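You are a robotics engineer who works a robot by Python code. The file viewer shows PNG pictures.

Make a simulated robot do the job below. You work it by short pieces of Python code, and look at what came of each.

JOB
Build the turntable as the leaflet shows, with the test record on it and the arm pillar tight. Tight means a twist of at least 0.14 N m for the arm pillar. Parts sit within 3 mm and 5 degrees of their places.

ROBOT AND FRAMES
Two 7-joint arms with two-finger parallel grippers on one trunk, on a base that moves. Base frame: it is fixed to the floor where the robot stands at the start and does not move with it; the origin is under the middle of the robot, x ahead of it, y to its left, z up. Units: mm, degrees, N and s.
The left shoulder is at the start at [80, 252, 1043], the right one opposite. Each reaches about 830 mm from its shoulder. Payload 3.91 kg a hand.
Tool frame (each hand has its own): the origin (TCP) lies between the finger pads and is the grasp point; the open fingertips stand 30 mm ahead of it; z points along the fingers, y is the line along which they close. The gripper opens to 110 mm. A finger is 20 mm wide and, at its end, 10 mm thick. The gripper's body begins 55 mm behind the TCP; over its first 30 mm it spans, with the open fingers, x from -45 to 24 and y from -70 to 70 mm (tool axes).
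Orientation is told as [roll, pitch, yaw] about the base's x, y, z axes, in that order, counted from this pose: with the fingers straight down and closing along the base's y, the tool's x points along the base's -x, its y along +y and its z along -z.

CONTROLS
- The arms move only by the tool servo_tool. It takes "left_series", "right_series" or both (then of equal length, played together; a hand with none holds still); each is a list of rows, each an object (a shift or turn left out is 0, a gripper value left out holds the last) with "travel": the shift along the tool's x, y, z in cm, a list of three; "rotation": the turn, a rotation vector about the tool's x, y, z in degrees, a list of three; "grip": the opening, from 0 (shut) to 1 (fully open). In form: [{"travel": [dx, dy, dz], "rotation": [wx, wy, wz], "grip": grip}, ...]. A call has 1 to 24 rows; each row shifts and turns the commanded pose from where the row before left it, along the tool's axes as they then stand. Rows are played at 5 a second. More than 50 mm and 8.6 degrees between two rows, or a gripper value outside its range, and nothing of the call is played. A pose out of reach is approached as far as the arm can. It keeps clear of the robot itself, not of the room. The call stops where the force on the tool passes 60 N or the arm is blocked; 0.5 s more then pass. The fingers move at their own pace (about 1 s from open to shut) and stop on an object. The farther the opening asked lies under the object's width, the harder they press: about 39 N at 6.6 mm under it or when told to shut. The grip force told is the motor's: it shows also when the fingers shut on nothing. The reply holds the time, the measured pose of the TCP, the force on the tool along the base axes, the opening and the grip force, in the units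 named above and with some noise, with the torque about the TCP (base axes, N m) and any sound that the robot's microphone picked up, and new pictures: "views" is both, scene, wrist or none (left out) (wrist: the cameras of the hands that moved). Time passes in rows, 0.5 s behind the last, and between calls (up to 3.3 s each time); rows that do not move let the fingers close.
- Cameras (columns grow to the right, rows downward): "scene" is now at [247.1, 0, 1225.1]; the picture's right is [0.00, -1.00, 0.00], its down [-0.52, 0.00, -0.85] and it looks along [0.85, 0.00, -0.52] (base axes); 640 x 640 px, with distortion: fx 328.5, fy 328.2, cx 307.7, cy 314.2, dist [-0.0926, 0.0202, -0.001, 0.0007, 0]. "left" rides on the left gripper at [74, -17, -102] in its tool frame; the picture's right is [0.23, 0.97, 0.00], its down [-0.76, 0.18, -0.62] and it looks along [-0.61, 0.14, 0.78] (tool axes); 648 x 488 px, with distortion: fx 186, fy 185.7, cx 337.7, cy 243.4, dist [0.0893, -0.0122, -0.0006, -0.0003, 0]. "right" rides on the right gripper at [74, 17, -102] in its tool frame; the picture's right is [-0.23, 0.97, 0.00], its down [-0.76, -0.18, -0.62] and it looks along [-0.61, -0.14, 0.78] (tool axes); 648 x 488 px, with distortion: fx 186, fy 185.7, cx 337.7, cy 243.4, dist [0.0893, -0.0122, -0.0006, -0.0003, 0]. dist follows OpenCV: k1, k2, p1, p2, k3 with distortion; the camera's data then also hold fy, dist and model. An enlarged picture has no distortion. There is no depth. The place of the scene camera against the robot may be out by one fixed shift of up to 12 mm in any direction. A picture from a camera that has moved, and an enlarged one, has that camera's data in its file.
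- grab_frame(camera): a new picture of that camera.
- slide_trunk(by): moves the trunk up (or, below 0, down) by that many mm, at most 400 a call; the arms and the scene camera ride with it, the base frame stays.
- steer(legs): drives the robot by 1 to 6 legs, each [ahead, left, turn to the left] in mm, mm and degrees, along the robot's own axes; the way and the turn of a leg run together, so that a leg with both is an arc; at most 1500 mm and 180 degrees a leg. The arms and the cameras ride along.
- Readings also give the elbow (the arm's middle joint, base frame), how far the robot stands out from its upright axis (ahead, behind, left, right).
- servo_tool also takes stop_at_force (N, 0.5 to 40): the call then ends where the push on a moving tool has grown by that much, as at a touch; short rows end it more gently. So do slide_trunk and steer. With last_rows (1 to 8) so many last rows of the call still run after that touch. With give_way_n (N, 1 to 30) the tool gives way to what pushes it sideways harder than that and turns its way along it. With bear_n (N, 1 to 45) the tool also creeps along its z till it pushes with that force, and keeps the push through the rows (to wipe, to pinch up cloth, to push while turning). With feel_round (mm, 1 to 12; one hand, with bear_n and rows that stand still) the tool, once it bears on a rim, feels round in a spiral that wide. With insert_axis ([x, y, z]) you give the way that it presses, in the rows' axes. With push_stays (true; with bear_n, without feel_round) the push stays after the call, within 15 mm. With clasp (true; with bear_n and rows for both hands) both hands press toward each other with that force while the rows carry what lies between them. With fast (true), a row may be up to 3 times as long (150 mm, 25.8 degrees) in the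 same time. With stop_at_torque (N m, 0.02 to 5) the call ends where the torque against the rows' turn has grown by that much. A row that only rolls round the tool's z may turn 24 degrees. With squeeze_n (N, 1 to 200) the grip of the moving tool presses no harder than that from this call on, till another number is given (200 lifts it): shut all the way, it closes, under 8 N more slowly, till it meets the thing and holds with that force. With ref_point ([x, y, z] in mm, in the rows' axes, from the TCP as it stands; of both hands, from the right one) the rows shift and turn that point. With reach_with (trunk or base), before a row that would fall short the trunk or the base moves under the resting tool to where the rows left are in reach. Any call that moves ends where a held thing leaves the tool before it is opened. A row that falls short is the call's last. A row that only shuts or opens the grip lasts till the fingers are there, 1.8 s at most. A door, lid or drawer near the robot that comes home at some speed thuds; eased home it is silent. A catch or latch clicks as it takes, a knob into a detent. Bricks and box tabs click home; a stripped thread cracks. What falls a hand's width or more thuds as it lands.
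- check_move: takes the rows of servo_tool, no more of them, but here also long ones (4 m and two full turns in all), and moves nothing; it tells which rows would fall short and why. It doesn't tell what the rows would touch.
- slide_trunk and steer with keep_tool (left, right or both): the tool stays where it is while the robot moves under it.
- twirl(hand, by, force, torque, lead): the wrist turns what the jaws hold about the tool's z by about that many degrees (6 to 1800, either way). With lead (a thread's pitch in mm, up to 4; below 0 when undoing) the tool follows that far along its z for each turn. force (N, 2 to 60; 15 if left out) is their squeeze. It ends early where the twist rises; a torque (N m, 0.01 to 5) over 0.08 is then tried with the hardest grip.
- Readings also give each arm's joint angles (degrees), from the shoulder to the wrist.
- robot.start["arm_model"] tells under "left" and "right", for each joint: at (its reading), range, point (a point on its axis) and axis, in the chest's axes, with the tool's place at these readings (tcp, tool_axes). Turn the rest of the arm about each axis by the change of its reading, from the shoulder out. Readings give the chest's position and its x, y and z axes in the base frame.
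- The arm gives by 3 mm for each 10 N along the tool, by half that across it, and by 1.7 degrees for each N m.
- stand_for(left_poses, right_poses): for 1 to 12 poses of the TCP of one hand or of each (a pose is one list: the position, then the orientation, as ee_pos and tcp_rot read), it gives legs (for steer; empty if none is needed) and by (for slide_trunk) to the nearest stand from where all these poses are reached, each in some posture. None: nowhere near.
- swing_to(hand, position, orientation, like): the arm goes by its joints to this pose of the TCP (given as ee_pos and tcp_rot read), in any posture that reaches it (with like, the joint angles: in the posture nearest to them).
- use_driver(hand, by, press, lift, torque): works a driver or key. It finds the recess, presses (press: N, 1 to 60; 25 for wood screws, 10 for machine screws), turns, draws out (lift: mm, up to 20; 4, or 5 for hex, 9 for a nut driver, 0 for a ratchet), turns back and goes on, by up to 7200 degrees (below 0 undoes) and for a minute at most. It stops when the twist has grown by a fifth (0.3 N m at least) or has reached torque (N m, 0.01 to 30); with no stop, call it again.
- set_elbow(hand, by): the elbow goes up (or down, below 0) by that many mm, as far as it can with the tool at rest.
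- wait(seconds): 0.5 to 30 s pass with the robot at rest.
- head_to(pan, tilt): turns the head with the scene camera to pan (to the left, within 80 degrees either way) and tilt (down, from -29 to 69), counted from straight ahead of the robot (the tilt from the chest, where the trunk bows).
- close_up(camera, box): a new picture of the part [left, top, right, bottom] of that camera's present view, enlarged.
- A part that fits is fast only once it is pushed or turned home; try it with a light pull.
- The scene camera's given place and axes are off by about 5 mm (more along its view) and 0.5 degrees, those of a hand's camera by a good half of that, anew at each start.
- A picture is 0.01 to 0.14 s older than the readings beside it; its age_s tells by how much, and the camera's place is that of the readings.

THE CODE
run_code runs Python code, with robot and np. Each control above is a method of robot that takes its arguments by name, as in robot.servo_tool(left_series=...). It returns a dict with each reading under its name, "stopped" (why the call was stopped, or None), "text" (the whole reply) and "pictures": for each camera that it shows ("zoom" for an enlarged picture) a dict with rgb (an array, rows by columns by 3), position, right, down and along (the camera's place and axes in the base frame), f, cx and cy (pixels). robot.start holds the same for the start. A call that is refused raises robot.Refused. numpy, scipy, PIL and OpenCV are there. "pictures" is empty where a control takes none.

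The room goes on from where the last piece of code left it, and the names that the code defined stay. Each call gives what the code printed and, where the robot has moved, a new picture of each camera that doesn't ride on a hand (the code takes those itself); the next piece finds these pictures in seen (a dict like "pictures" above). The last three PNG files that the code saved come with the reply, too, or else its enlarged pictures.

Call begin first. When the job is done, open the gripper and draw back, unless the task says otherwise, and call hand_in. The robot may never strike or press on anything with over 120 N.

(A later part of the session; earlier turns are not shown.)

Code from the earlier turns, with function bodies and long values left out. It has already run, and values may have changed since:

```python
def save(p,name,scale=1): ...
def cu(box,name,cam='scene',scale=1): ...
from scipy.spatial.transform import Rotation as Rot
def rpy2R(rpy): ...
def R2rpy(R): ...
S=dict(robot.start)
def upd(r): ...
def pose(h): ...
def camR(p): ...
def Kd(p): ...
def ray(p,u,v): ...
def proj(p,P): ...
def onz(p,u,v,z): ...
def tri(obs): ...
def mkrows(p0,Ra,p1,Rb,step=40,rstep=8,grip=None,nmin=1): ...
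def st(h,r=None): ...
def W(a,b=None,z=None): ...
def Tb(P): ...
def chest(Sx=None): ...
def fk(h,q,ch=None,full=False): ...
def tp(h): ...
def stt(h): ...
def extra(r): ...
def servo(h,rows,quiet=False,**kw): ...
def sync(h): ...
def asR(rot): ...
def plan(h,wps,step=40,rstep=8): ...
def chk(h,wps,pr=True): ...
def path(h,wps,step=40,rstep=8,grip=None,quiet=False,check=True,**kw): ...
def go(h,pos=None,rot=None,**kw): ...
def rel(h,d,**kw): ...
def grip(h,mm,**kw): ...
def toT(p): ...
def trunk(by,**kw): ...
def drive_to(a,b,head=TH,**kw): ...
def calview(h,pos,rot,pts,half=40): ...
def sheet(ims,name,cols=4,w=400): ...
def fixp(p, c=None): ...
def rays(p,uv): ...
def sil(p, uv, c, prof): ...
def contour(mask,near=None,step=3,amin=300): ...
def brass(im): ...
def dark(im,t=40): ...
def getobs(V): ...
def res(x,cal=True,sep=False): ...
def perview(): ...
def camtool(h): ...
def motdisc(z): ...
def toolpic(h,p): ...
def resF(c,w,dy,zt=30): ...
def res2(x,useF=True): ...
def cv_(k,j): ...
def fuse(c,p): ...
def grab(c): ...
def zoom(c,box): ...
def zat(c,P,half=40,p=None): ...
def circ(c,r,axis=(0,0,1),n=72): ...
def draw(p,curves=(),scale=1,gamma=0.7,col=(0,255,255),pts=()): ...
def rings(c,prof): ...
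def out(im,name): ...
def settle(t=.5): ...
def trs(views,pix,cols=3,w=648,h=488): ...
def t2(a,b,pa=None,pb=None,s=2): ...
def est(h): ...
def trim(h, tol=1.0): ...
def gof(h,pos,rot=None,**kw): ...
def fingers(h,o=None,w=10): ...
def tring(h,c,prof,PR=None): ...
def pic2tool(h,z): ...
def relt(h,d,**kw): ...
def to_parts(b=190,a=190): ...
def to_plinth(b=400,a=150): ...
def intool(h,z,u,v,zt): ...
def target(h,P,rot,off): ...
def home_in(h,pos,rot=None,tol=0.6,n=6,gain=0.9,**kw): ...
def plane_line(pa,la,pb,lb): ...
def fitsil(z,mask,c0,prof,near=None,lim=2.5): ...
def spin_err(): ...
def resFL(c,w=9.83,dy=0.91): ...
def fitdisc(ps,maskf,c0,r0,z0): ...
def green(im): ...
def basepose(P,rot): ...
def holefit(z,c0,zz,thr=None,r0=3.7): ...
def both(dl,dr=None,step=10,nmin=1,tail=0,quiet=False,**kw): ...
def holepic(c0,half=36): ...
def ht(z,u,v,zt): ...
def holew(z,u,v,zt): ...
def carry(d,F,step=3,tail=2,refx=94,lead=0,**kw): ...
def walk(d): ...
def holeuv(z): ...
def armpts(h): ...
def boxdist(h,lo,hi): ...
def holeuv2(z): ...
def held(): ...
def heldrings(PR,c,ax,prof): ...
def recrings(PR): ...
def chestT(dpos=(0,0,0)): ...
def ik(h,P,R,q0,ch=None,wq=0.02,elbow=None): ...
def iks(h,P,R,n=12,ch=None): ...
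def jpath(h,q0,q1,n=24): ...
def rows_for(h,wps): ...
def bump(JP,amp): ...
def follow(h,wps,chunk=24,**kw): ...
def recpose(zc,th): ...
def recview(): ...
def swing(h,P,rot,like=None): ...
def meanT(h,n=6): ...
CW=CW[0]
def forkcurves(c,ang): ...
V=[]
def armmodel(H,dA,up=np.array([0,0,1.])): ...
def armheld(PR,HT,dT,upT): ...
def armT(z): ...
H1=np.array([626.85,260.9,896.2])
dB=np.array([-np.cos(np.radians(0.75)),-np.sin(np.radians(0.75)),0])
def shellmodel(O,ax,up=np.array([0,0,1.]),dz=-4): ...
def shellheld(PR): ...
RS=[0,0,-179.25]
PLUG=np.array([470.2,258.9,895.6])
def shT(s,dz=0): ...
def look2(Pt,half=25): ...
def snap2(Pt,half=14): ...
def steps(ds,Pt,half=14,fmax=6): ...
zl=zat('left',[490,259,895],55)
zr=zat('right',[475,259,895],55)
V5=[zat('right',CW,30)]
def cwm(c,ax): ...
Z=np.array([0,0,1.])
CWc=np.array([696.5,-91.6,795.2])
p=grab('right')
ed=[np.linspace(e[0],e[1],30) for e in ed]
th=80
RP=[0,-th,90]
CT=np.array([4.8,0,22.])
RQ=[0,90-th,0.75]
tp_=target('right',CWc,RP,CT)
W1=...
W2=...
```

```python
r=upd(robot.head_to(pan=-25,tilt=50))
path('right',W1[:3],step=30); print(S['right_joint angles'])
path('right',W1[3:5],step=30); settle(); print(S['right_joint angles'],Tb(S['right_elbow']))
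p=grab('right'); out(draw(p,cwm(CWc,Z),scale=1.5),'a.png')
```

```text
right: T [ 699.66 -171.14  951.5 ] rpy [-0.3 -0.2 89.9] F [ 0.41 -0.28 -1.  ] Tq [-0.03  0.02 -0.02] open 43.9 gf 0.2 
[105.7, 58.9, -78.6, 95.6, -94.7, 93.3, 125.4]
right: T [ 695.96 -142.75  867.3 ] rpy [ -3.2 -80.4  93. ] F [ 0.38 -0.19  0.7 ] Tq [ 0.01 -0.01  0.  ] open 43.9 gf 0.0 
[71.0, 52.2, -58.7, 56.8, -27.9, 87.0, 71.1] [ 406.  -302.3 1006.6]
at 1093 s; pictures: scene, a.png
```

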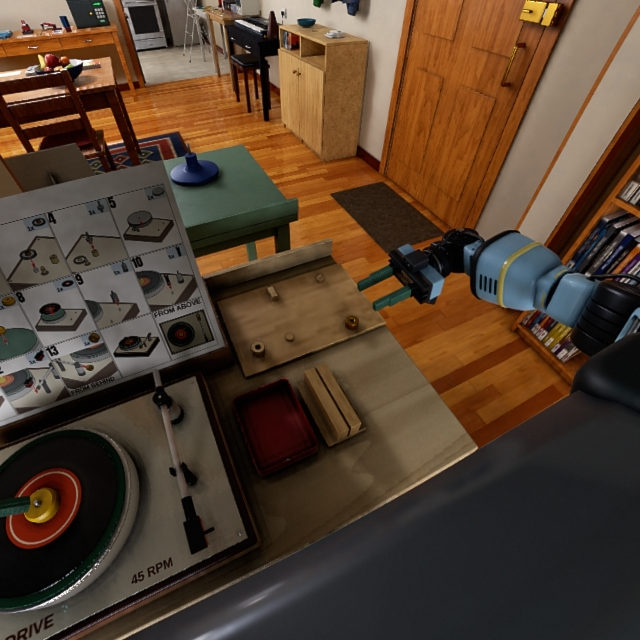

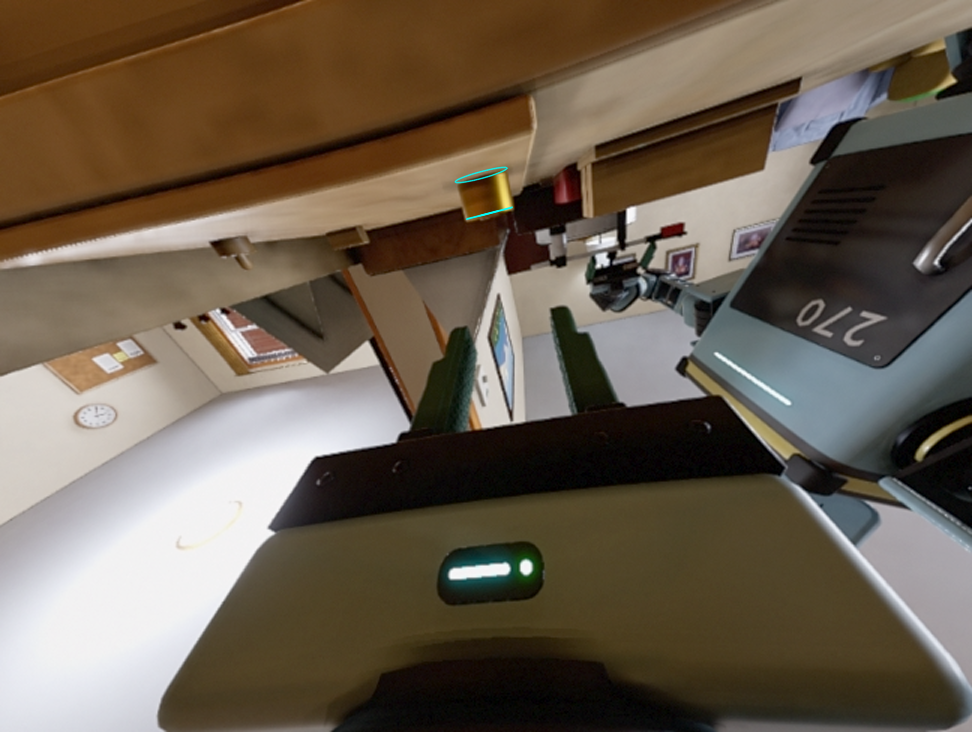

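```python
go('right',tp_+[0,0,25],RP,step=10,stop_at_force=6); settle()
home_in('right',tp_+[0,0,22],RP,tol=0.6,gain=0.6,n=4)
r=rel('right',[0,0,-18],step=2,stop_at_force=4); settle()
P,R=est('right'); print(P-tp_,np.degrees(Rot.from_matrix(R@asR(RP).T).as_rotvec()))
zs=zat('scene',CWc+[0,-20,0],35); out(draw(zs,scale=1.5),'a.png')
p=grab('right'); out(draw(p,cwm(CWc,Z),scale=1.5),'b.png')
```

```text
right: T [ 696.56 -113.65  828.4 ] rpy [ -2.9 -80.2  92.8] F [-1.17 -0.29 -0.1 ] Tq [0.01 0.03 0.03] open 43.9 gf 0.2 
home_in 3 err [0.11 0.15 0.14] [ -1.6  -79.86  91.8 ]
right: T [ 697.25 -112.89  808.3 ] rpy [ -1.5 -79.8  91.7] F [-0.16  0.16 -0.1 ] Tq [-0.    0.01  0.01] open 43.9 gf 0.0 
[0.86 0.59 4.12] [-0.2  -0.23  0.25]
at 1103 s; pictures: scene, a.png, b.png
```

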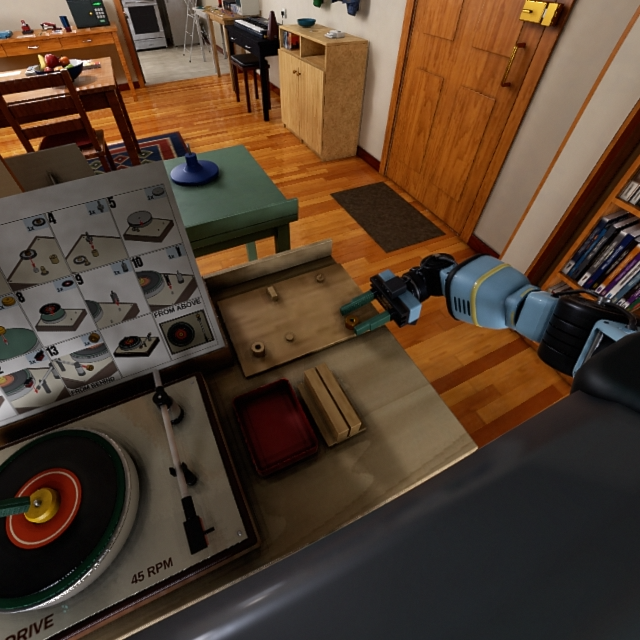

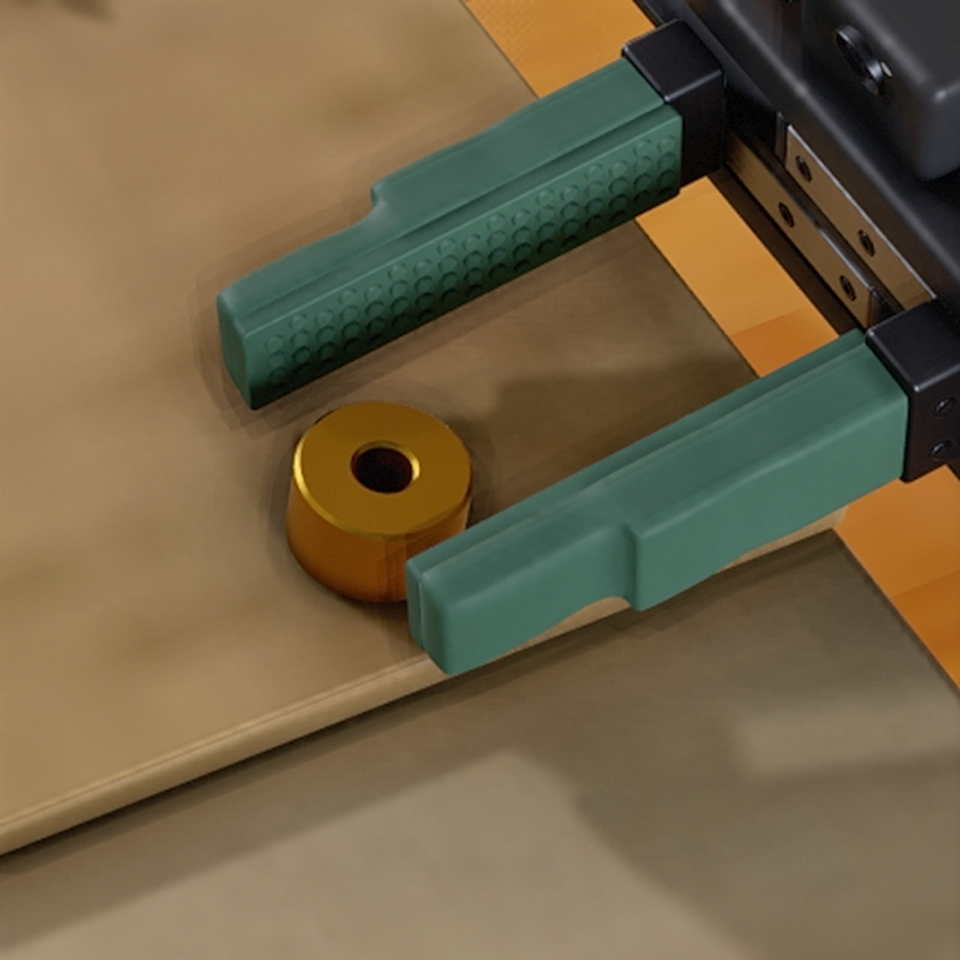

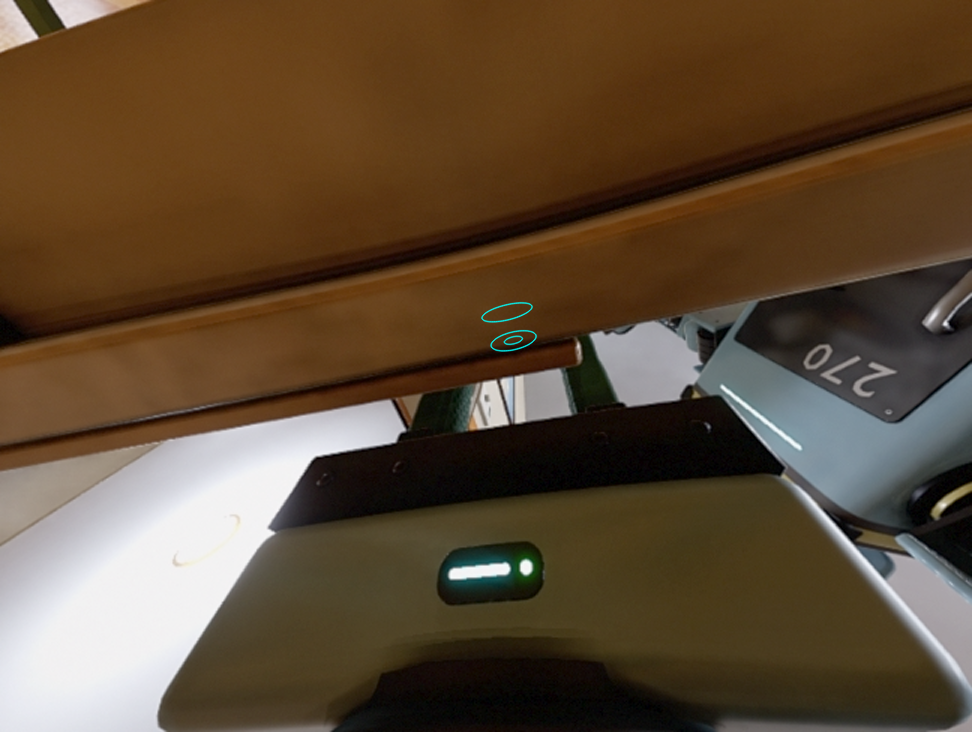

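```python
r=rel('right',[-0.6,0.3,-3.6],step=0.9,stop_at_force=3); settle()
P,R=est('right'); print(P-tp_)
grip('right',0,squeeze_n=45); settle(); stt('right')
P,R=est('right'); CTm=R.T@(CWc-P); AXm=R.T@Z; print(CTm,AXm)
zs=zat('scene',CWc+[0,-20,0],35)
rel('right',[0,0,8],step=2); rel('right',[0,-10,92],step=15); settle()
PR=est('right')
def cwheld(PR): 
    c=PR[0]+PR[1]@CT; ax=PR[1]@AX
    return [circ(c-ax*8,12.3,ax),circ(c-ax*8,4.9,ax),circ(c+ax*8,13,ax)]
CT=np.array([CTm[0],0,CTm[2]]); AX=np.array([AXm[0],0,AXm[2]]); AX/=np.linalg.norm(AX)
z=zat('right',PR[0]+PR[1]@CT,30); zs2=zat('scene',PR[0]+PR[1]@CT,35)
sheet([draw(z,cwheld(pic2tool('right',z)),gamma=0.5),draw(zs2)],'a.png',2,900); out(draw(zs),'b.png')
```

```text
right: T [ 696.43 -112.01  805.5 ] rpy [ -1.2 -79.8  91.7] F [ 0.06 -0.51 -0.3 ] Tq [-0.03  0.02 -0.01] open 43.9 gf 0.1 
[0.51 0.73 2.43]
right: T [ 696.56 -112.07  805.  ] rpy [ -1.5 -79.7  91.6] F [0.47 0.16 0.2 ] Tq [-0.01 -0.01 -0.01] open 24.6 gf 39.4 
right: T [ 696.59 -112.17  805.1 ] rpy [ -1.4 -79.7  91.7] F [-0.41  0.28 -1.1 ] Tq [-0.02 -0.02 -0.03] open 24.6 gf 38.7 
[ 6.59  0.53 21.92] [-0.98 -0.   -0.18]
right: T [ 697.98 -112.23  812.2 ] rpy [ -1.4 -79.8  91.7] F [ 1.08 -0.38 -0.3 ] Tq [-0.    0.01  0.  ] open 24.6 gf 38.9 
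right: T [ 697.23 -122.28  904.4 ] rpy [ -1.4 -79.7  91.7] F [ 0.16  0.16 -0.9 ] Tq [-0.05 -0.01  0.03] open 24.6 gf 38.9
at 1109 s; pictures: scene, a.png, b.png
```

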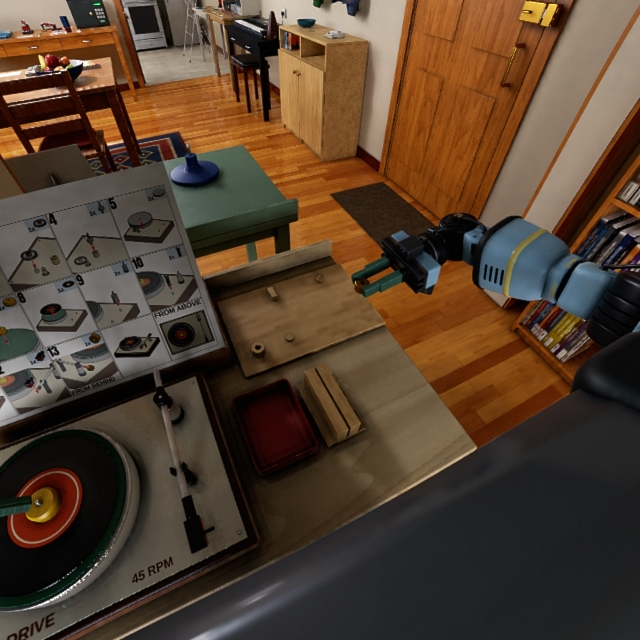

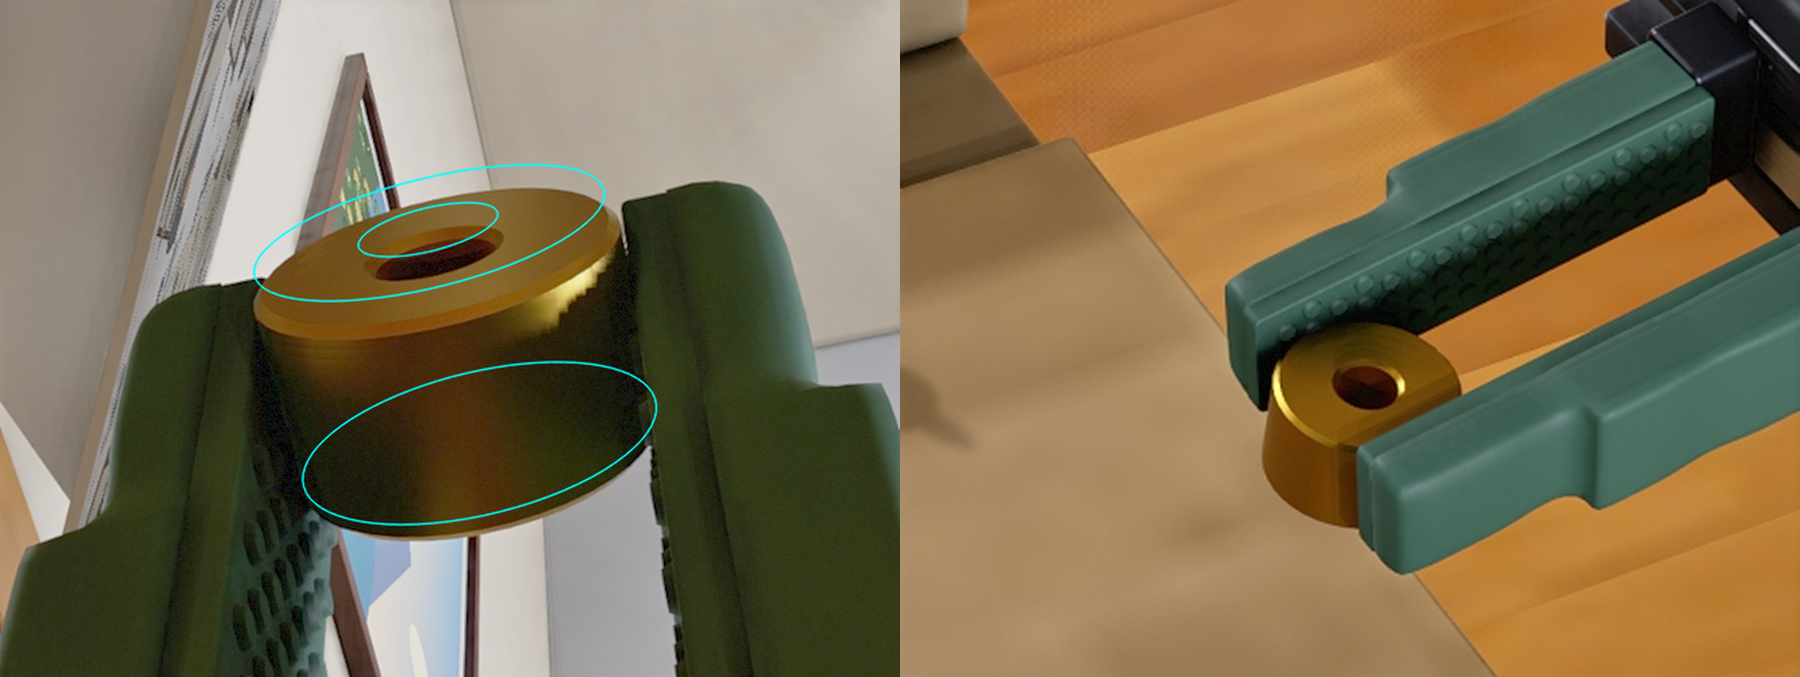

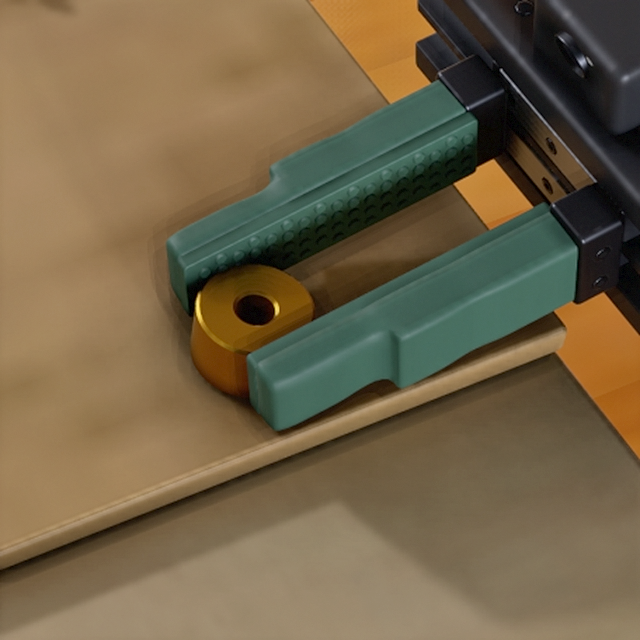

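```python
CT=np.array([5.2,0,21.8])
def cwheld(PR): 
    c=PR[0]+PR[1]@CT; ax=PR[1]@AX
    return [circ(c-ax*7.7,12.3,ax),circ(c-ax*7.7,4.9,ax),circ(c+ax*7.7,13,ax)]
RQ=[0,10.3,0.75]; print(asR(RQ)@AX)
r=upd(robot.head_to(pan=0,tilt=50))
path('left',[([480,445,980],[0,-50,-90]),([640,445,980],[0,-50,-90]),([645,440,957],[0,-50,-90])],step=25); print(S['left_joint angles'],Tb(S['left_elbow']))
path('right',[([690,-140,950],[0,-40,90]),([680,-120,980],[0,0,90]),([680,-120,980],[0,0,-179]),([680,-120,980],[0,0,-90]),([640,0,1000],[0,0,0]),([630,150,1000],[0,5,0]),([640,262,985],RQ)],step=30); settle(); print(S['right_joint angles'])
pl=grab('left'); out(draw(pl,scale=1.5),'b.png')
z=zat('right',[660,261,915],70); out(draw(z,cwheld(pic2tool('right',z))+armmodel(H1,dB)[5:],gamma=0.55,scale=1.5),'a.png')
```

```text
[ 1.    0.01 -0.  ]
left: T [646.5  439.97 957.9 ] rpy [ -0.2 -50.1 -89.7] F [-0.16 -0.16  0.4 ] Tq [-0.02 -0.03 -0.02] open 110.0 gf 0.1 
[121.2, 68.5, -110.3, 106.9, 138.0, -51.1, -75.3] [ 398.29  751.62 1158.7 ]
right: T [639.49 263.64 987.7 ] rpy [-0.2  9.5  0.9] F [-0.16  0.16 -1.4 ] Tq [-0.03 -0.01  0.  ] open 24.6 gf 39.0 
[111.8, 0.3, -82.0, 78.3, -85.4, 99.5, -102.8]
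at 1126 s; pictures: scene, b.png, a.png
```

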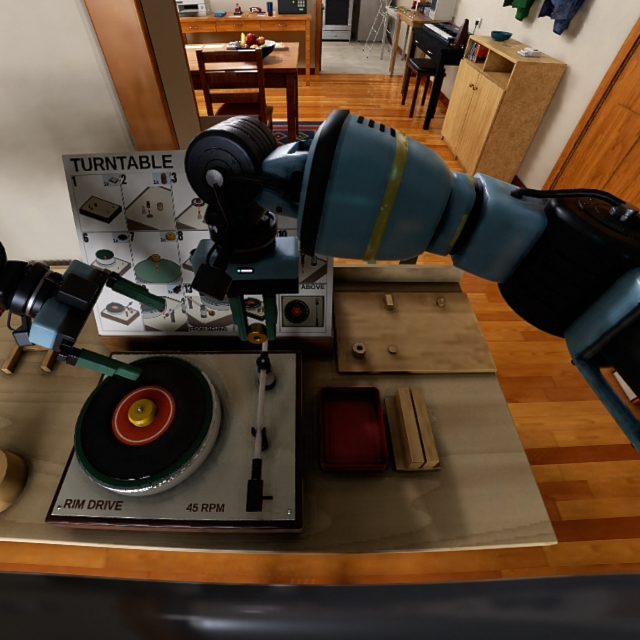

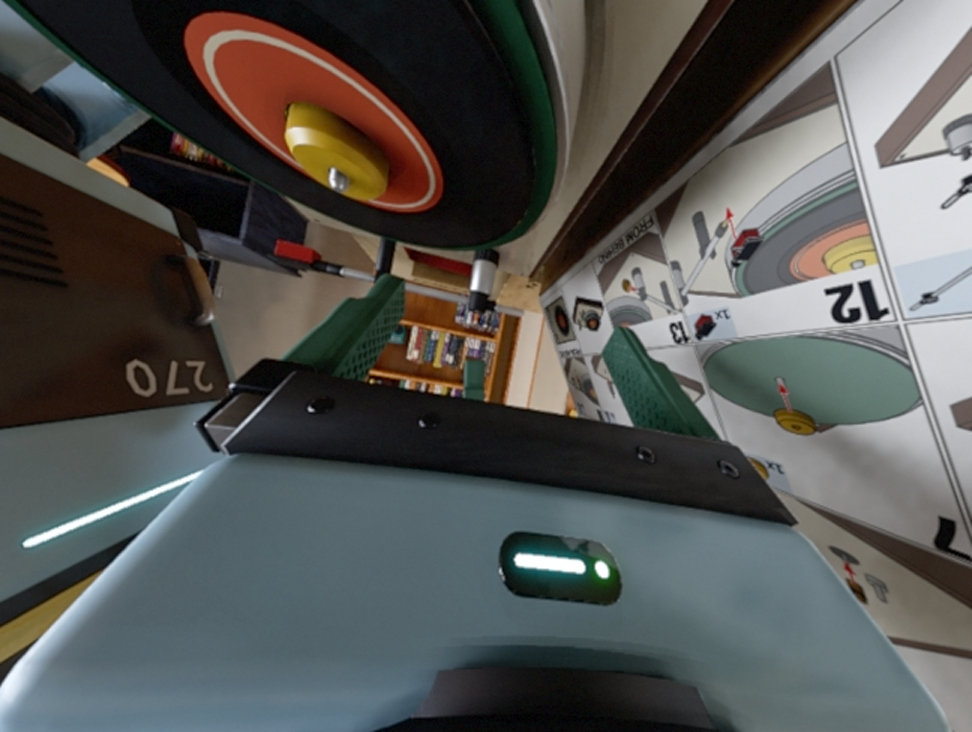

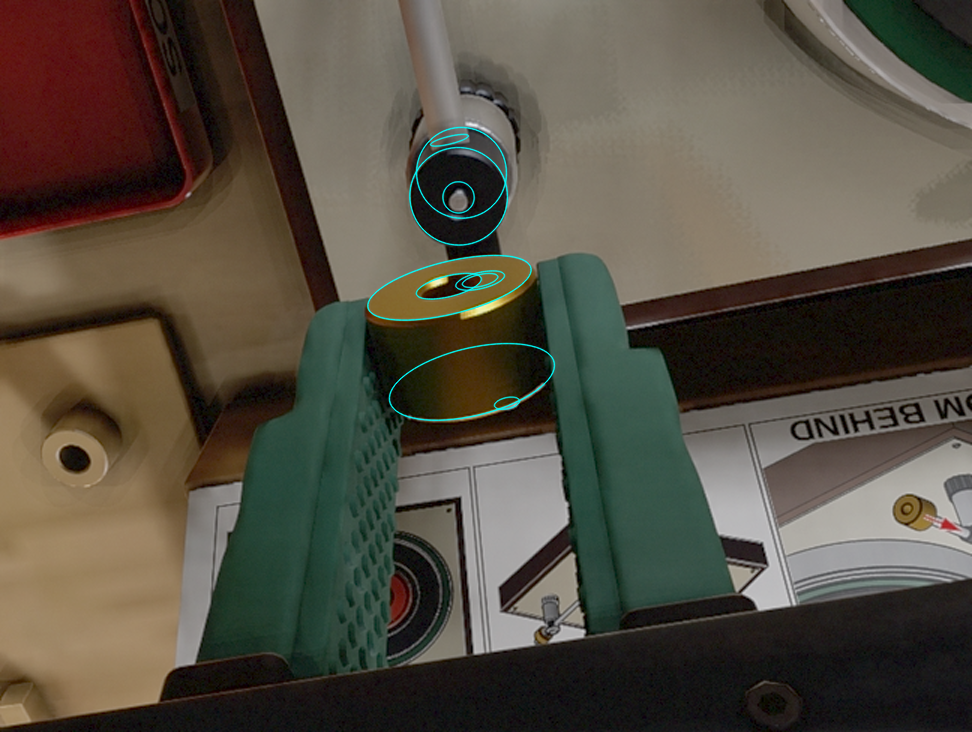

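```python
STUB=H1-dB*52.3+[0,0,0.1]; print(STUB)
FT=CT-AX*7.7
def cwT(s,dz=0): return target('right',STUB-dB*s+[0,0,dz],RQ,FT)
r=go('right',cwT(7,40),RQ,step=8,stop_at_force=5); settle()
home_in('right',cwT(7,36),RQ,tol=0.8,gain=0.6,n=3)
p=grab('left'); out(draw(p,scale=1.5),'b.png')
r=rel('right',[0,0,-36],step=4,stop_at_force=4); settle()
P,R=est('right'); print('face',P+R@FT,R2rpy(R))
zl,zr=look2(STUB,32)
```

```text
[679.15 261.58 896.3 ]
right: T [703.09 262.03 958.2 ] rpy [0.  9.6 1. ] F [ 0.35 -0.41 -1.5 ] Tq [-0.    0.03  0.  ] open 24.6 gf 39.0 
home_in 2 err [-0.37  0.77  0.05] [ 0.23 10.32  0.75]
right: T [704.32 260.87 918.9 ] rpy [ 0.3 10.5  0.8] F [-0.51 -0.38 -0.3 ] Tq [-0.03 -0.02  0.01] open 24.6 gf 38.9 
face [687.71 261.77 898.1 ] [ 0.29 10.29  0.67]
at 1135 s; pictures: scene, b.png, a.png
```

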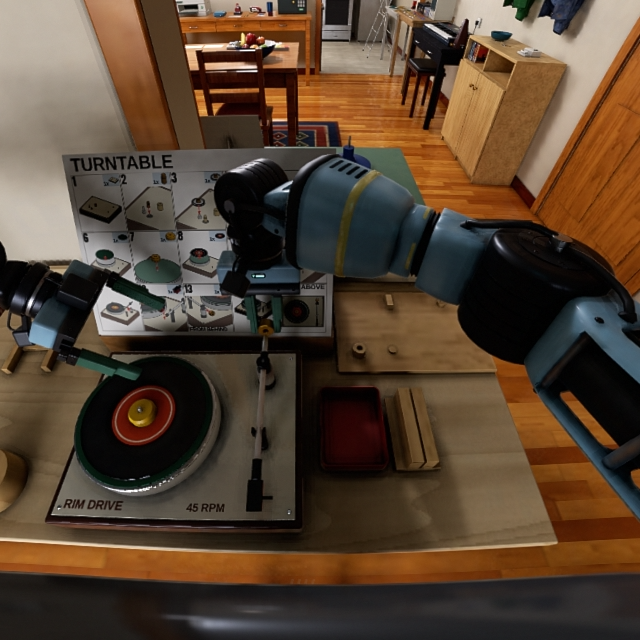

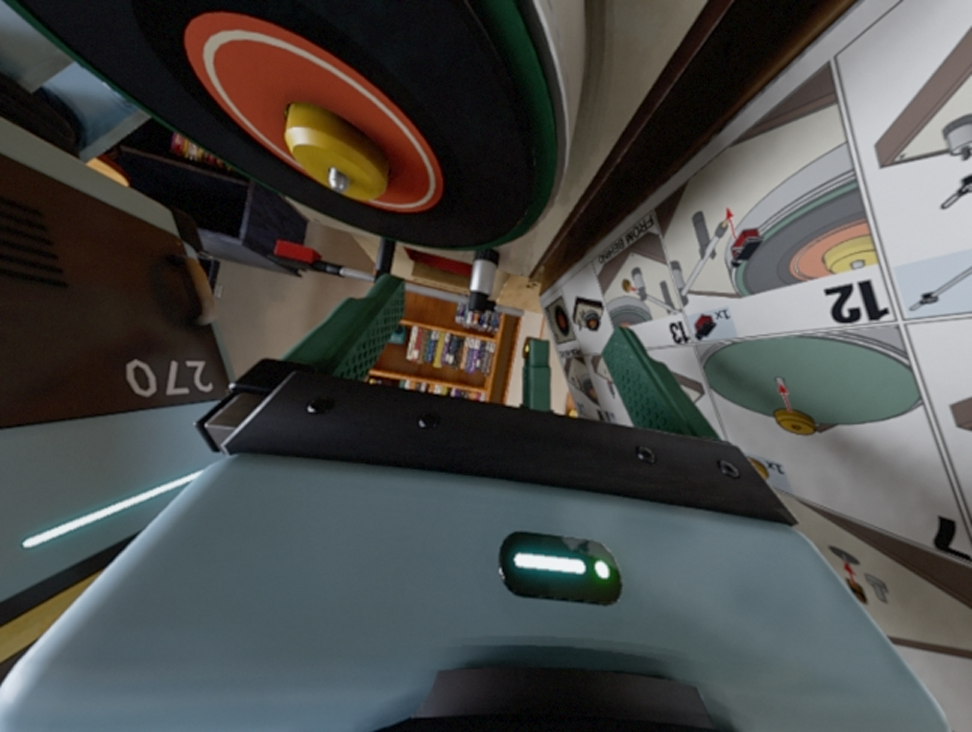

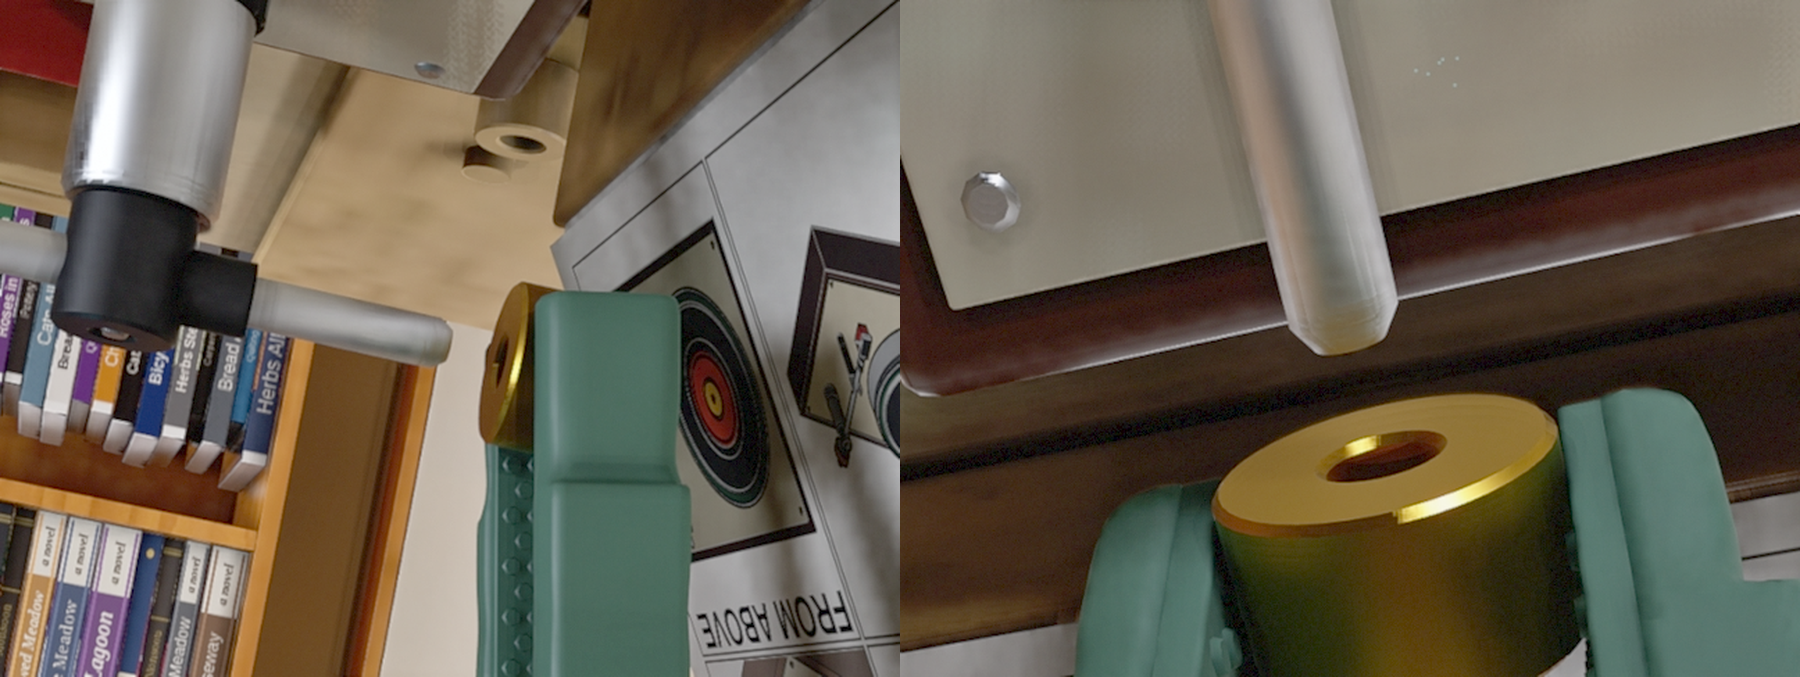

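```python
MT=FT
steps([dB*4+[0,-0.3,-1.1],dB*2],STUB,half=18)
```

```text
mouth [684.53 260.06 895.71] F [-0.42  0.18 -0.71]
mouth [682.67 259.81 895.14] F [ 0.13 -0.23 -0.58]
at 1137 s; pictures: scene, a.png
```

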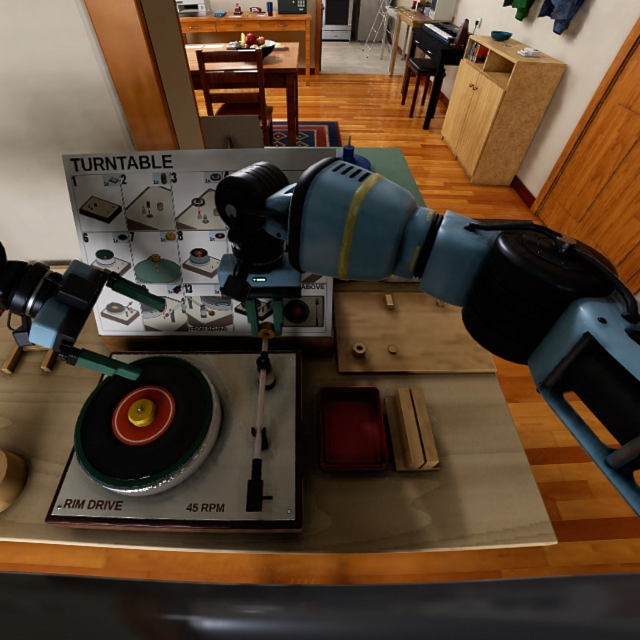

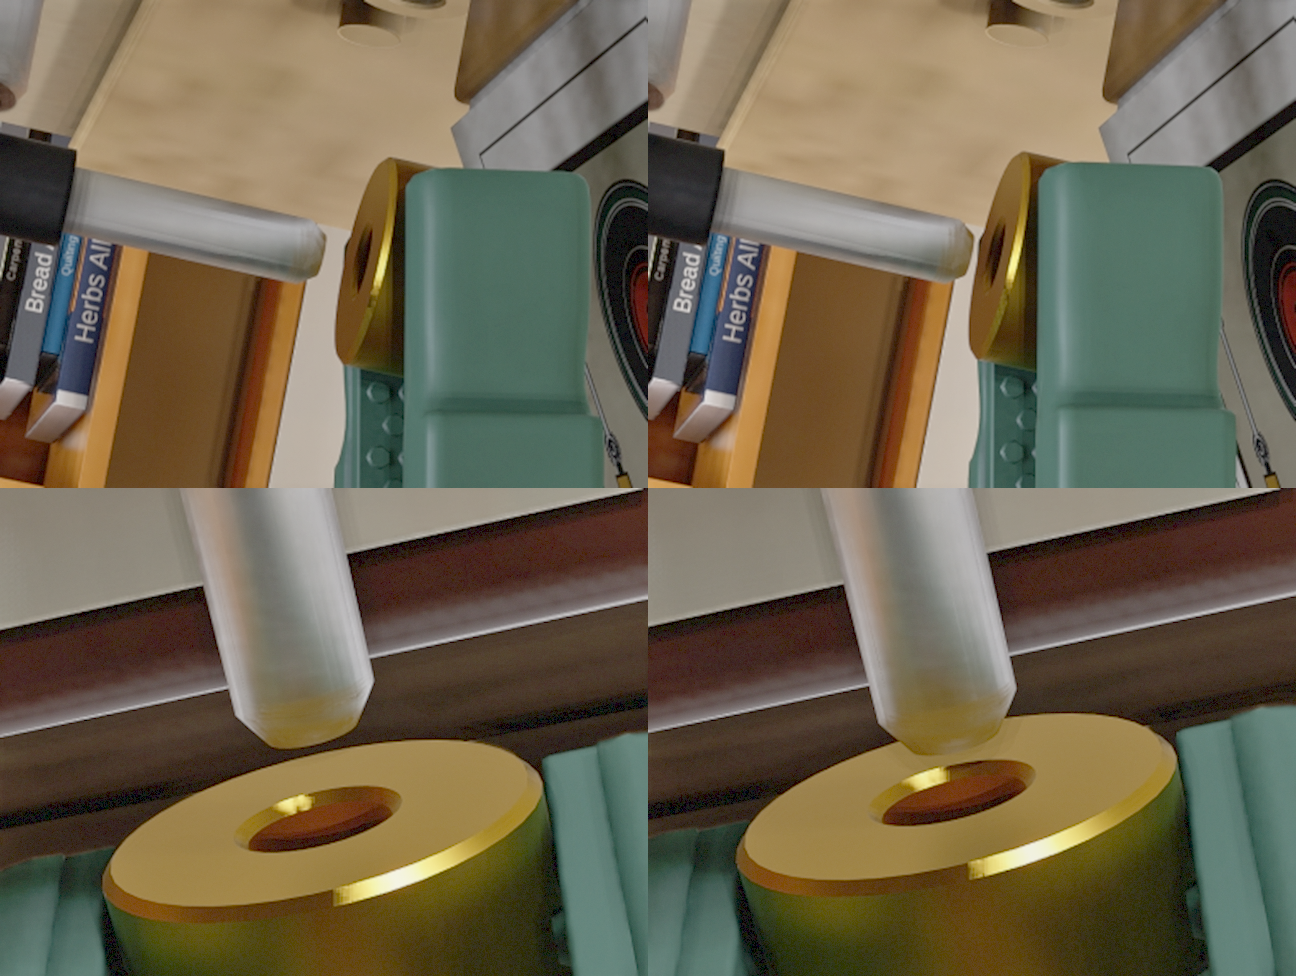

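```python
steps([dB*0.8+[0,0.8,0.4],dB*0.9],STUB,half=16)
```

```text
mouth [680.37 261.7  896.42] F [ 0.02  0.04 -0.35]
mouth [679.72 260.97 895.1 ] F [-0.02 -0.25 -0.18]
at 1139 s; pictures: scene, a.png
```

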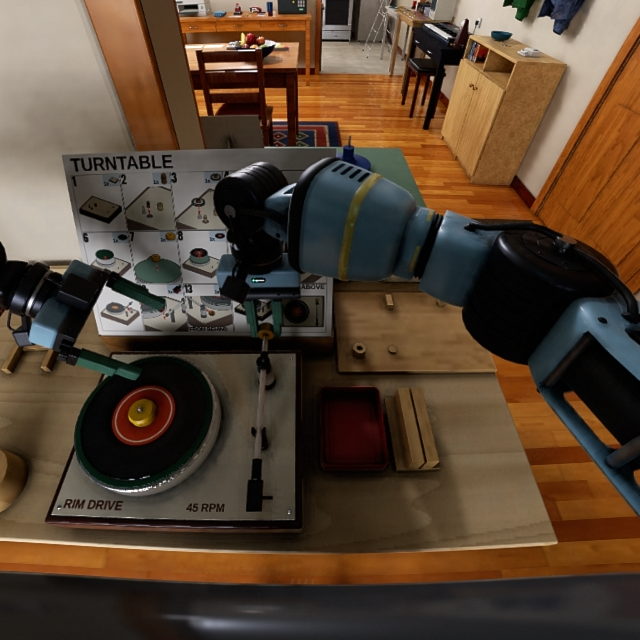

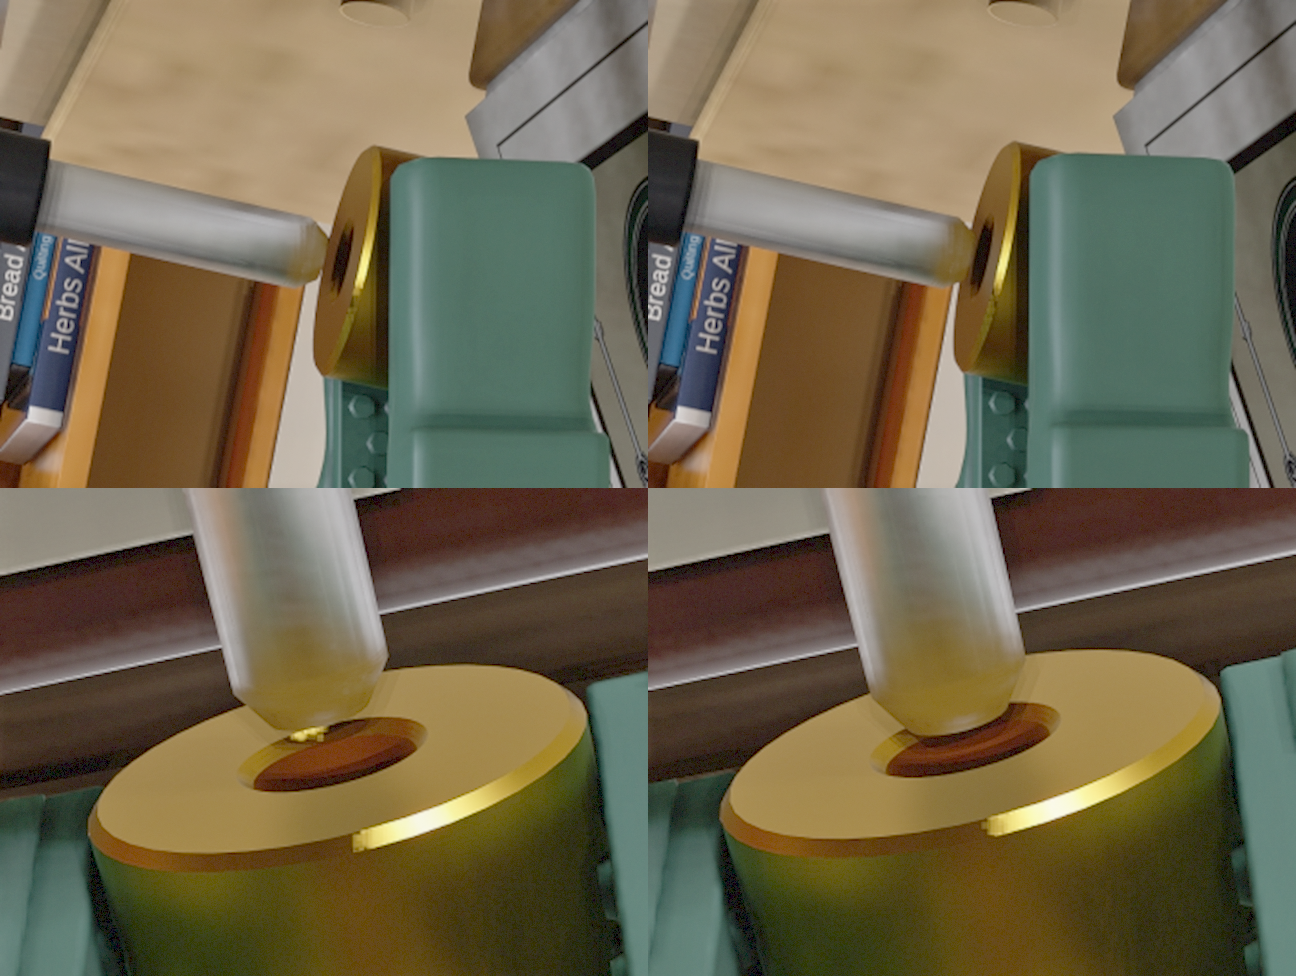

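```python
steps([dB*0.8+[0,0,0.1]]*4,STUB,half=16,fmax=4)
```

```text
mouth [678.66 261.05 895.6 ] F [ 0.15  0.19 -0.38]
mouth [678.07 260.64 896.86] F [ 0.38 -0.28 -0.64]
mouth [677.26 261.47 896.48] F [ 0.25  0.15 -0.46]
mouth [675.66 260.52 897.11] F [-0.29 -0.39 -0.87]
at 1143 s; pictures: scene, a.png
```

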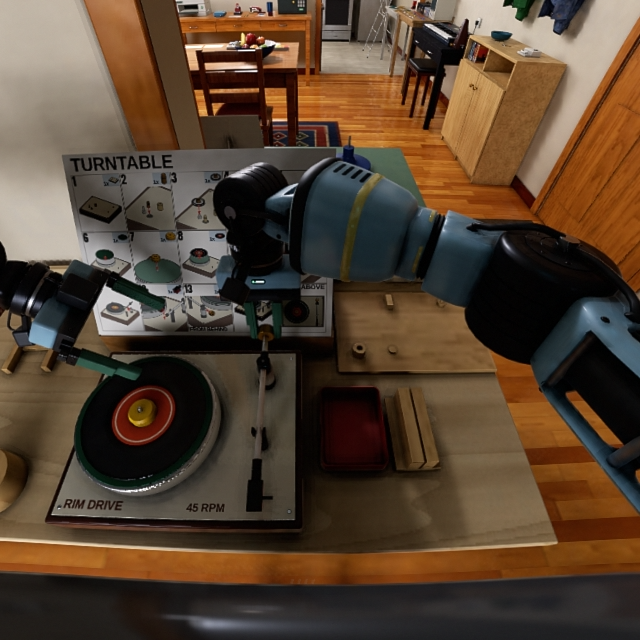

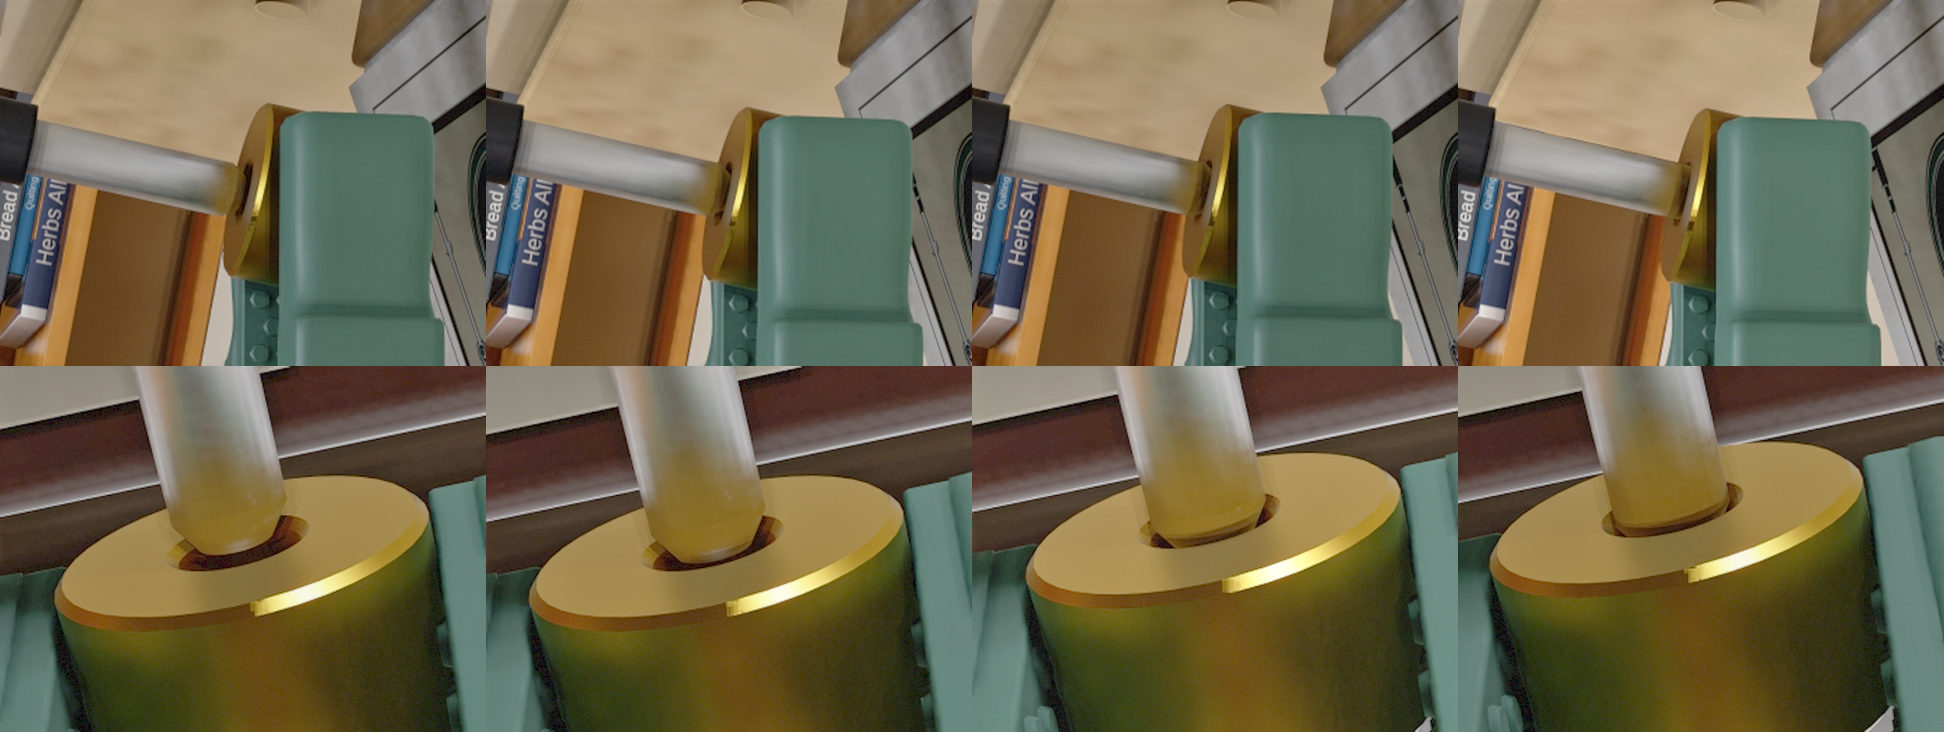

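```python
steps([dB*2+[0,0,-0.3],dB*3,dB*3,dB*3,dB*3],STUB+dB*20,half=28,fmax=5)
```

```text
mouth [673.89 261.03 896.55] F [-0.01 -0.13 -0.76]
mouth [671.58 261.64 896.65] F [ 0.22 -0.06 -0.31]
mouth [668.48 261.27 895.94] F [ 0.31  0.26 -0.46]
mouth [666.1  261.56 897.05] F [-0.21 -0.16 -0.83]
mouth [662.66 261.3  896.81] F [ 0.26 -1.12 -1.01]
at 1148 s; pictures: scene, a.png
```

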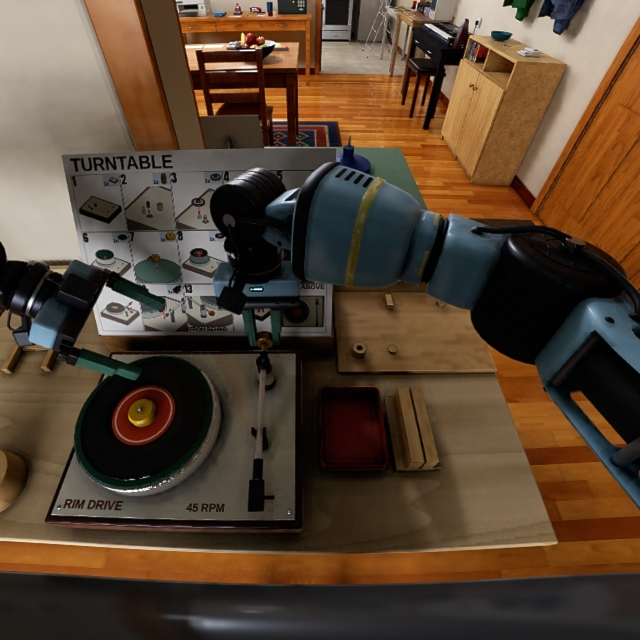

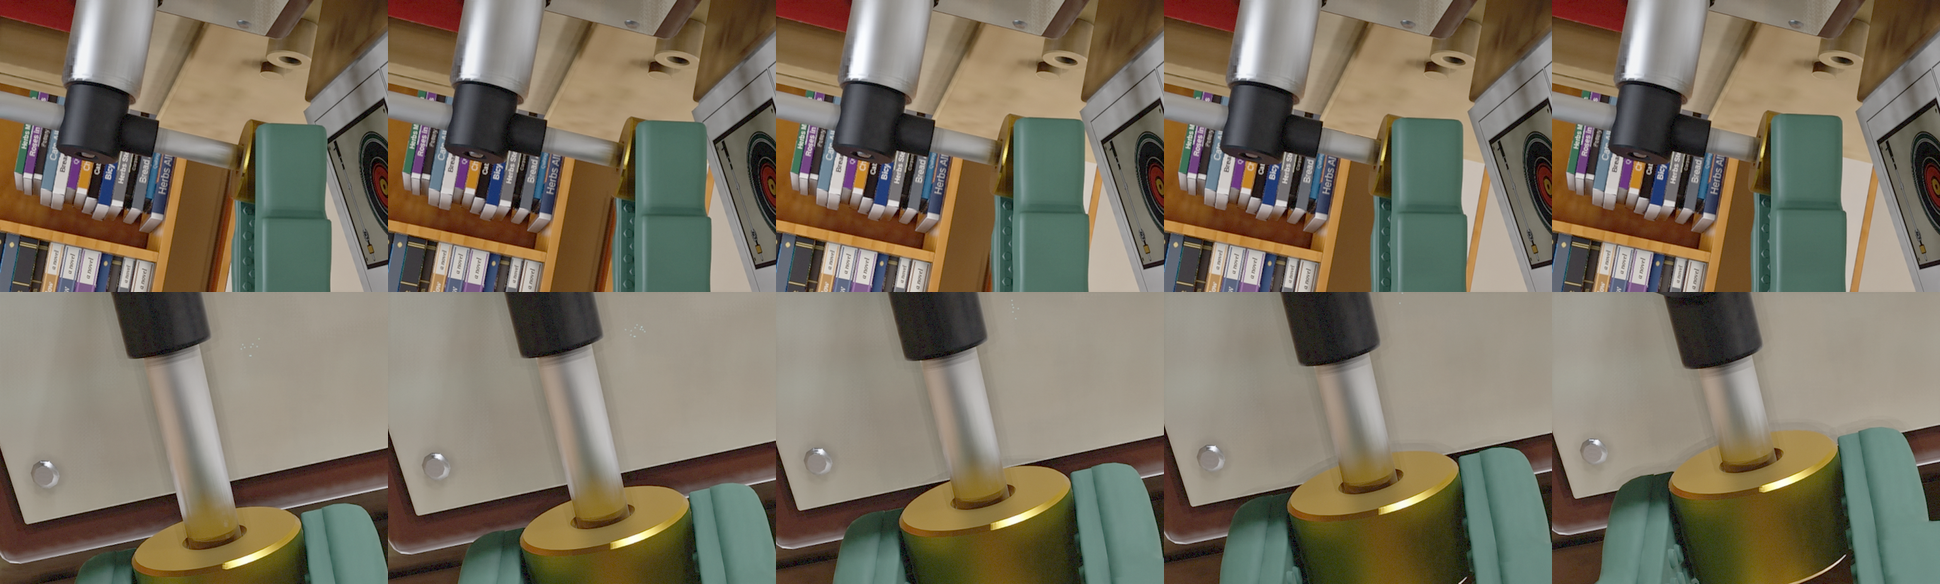

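```python
steps([dB*3+[0,-0.5,-0.2],dB*3,dB*3,dB*2,dB*1.5],STUB+dB*25,half=26,fmax=7)
```

```text
mouth [659.4  261.44 896.14] F [ 0.06 -0.24 -0.03]
mouth [657.11 261.47 896.  ] F [ 0.28 -0.02 -0.86]
mouth [653.98 261.03 895.81] F [ 0.22  0.07 -0.6 ]
mouth [651.96 259.63 896.34] F [0.33 0.11 0.11]
mouth [650.67 259.29 895.12] F [-0.35  0.25 -0.06]
at 1153 s; pictures: scene, a.png
```

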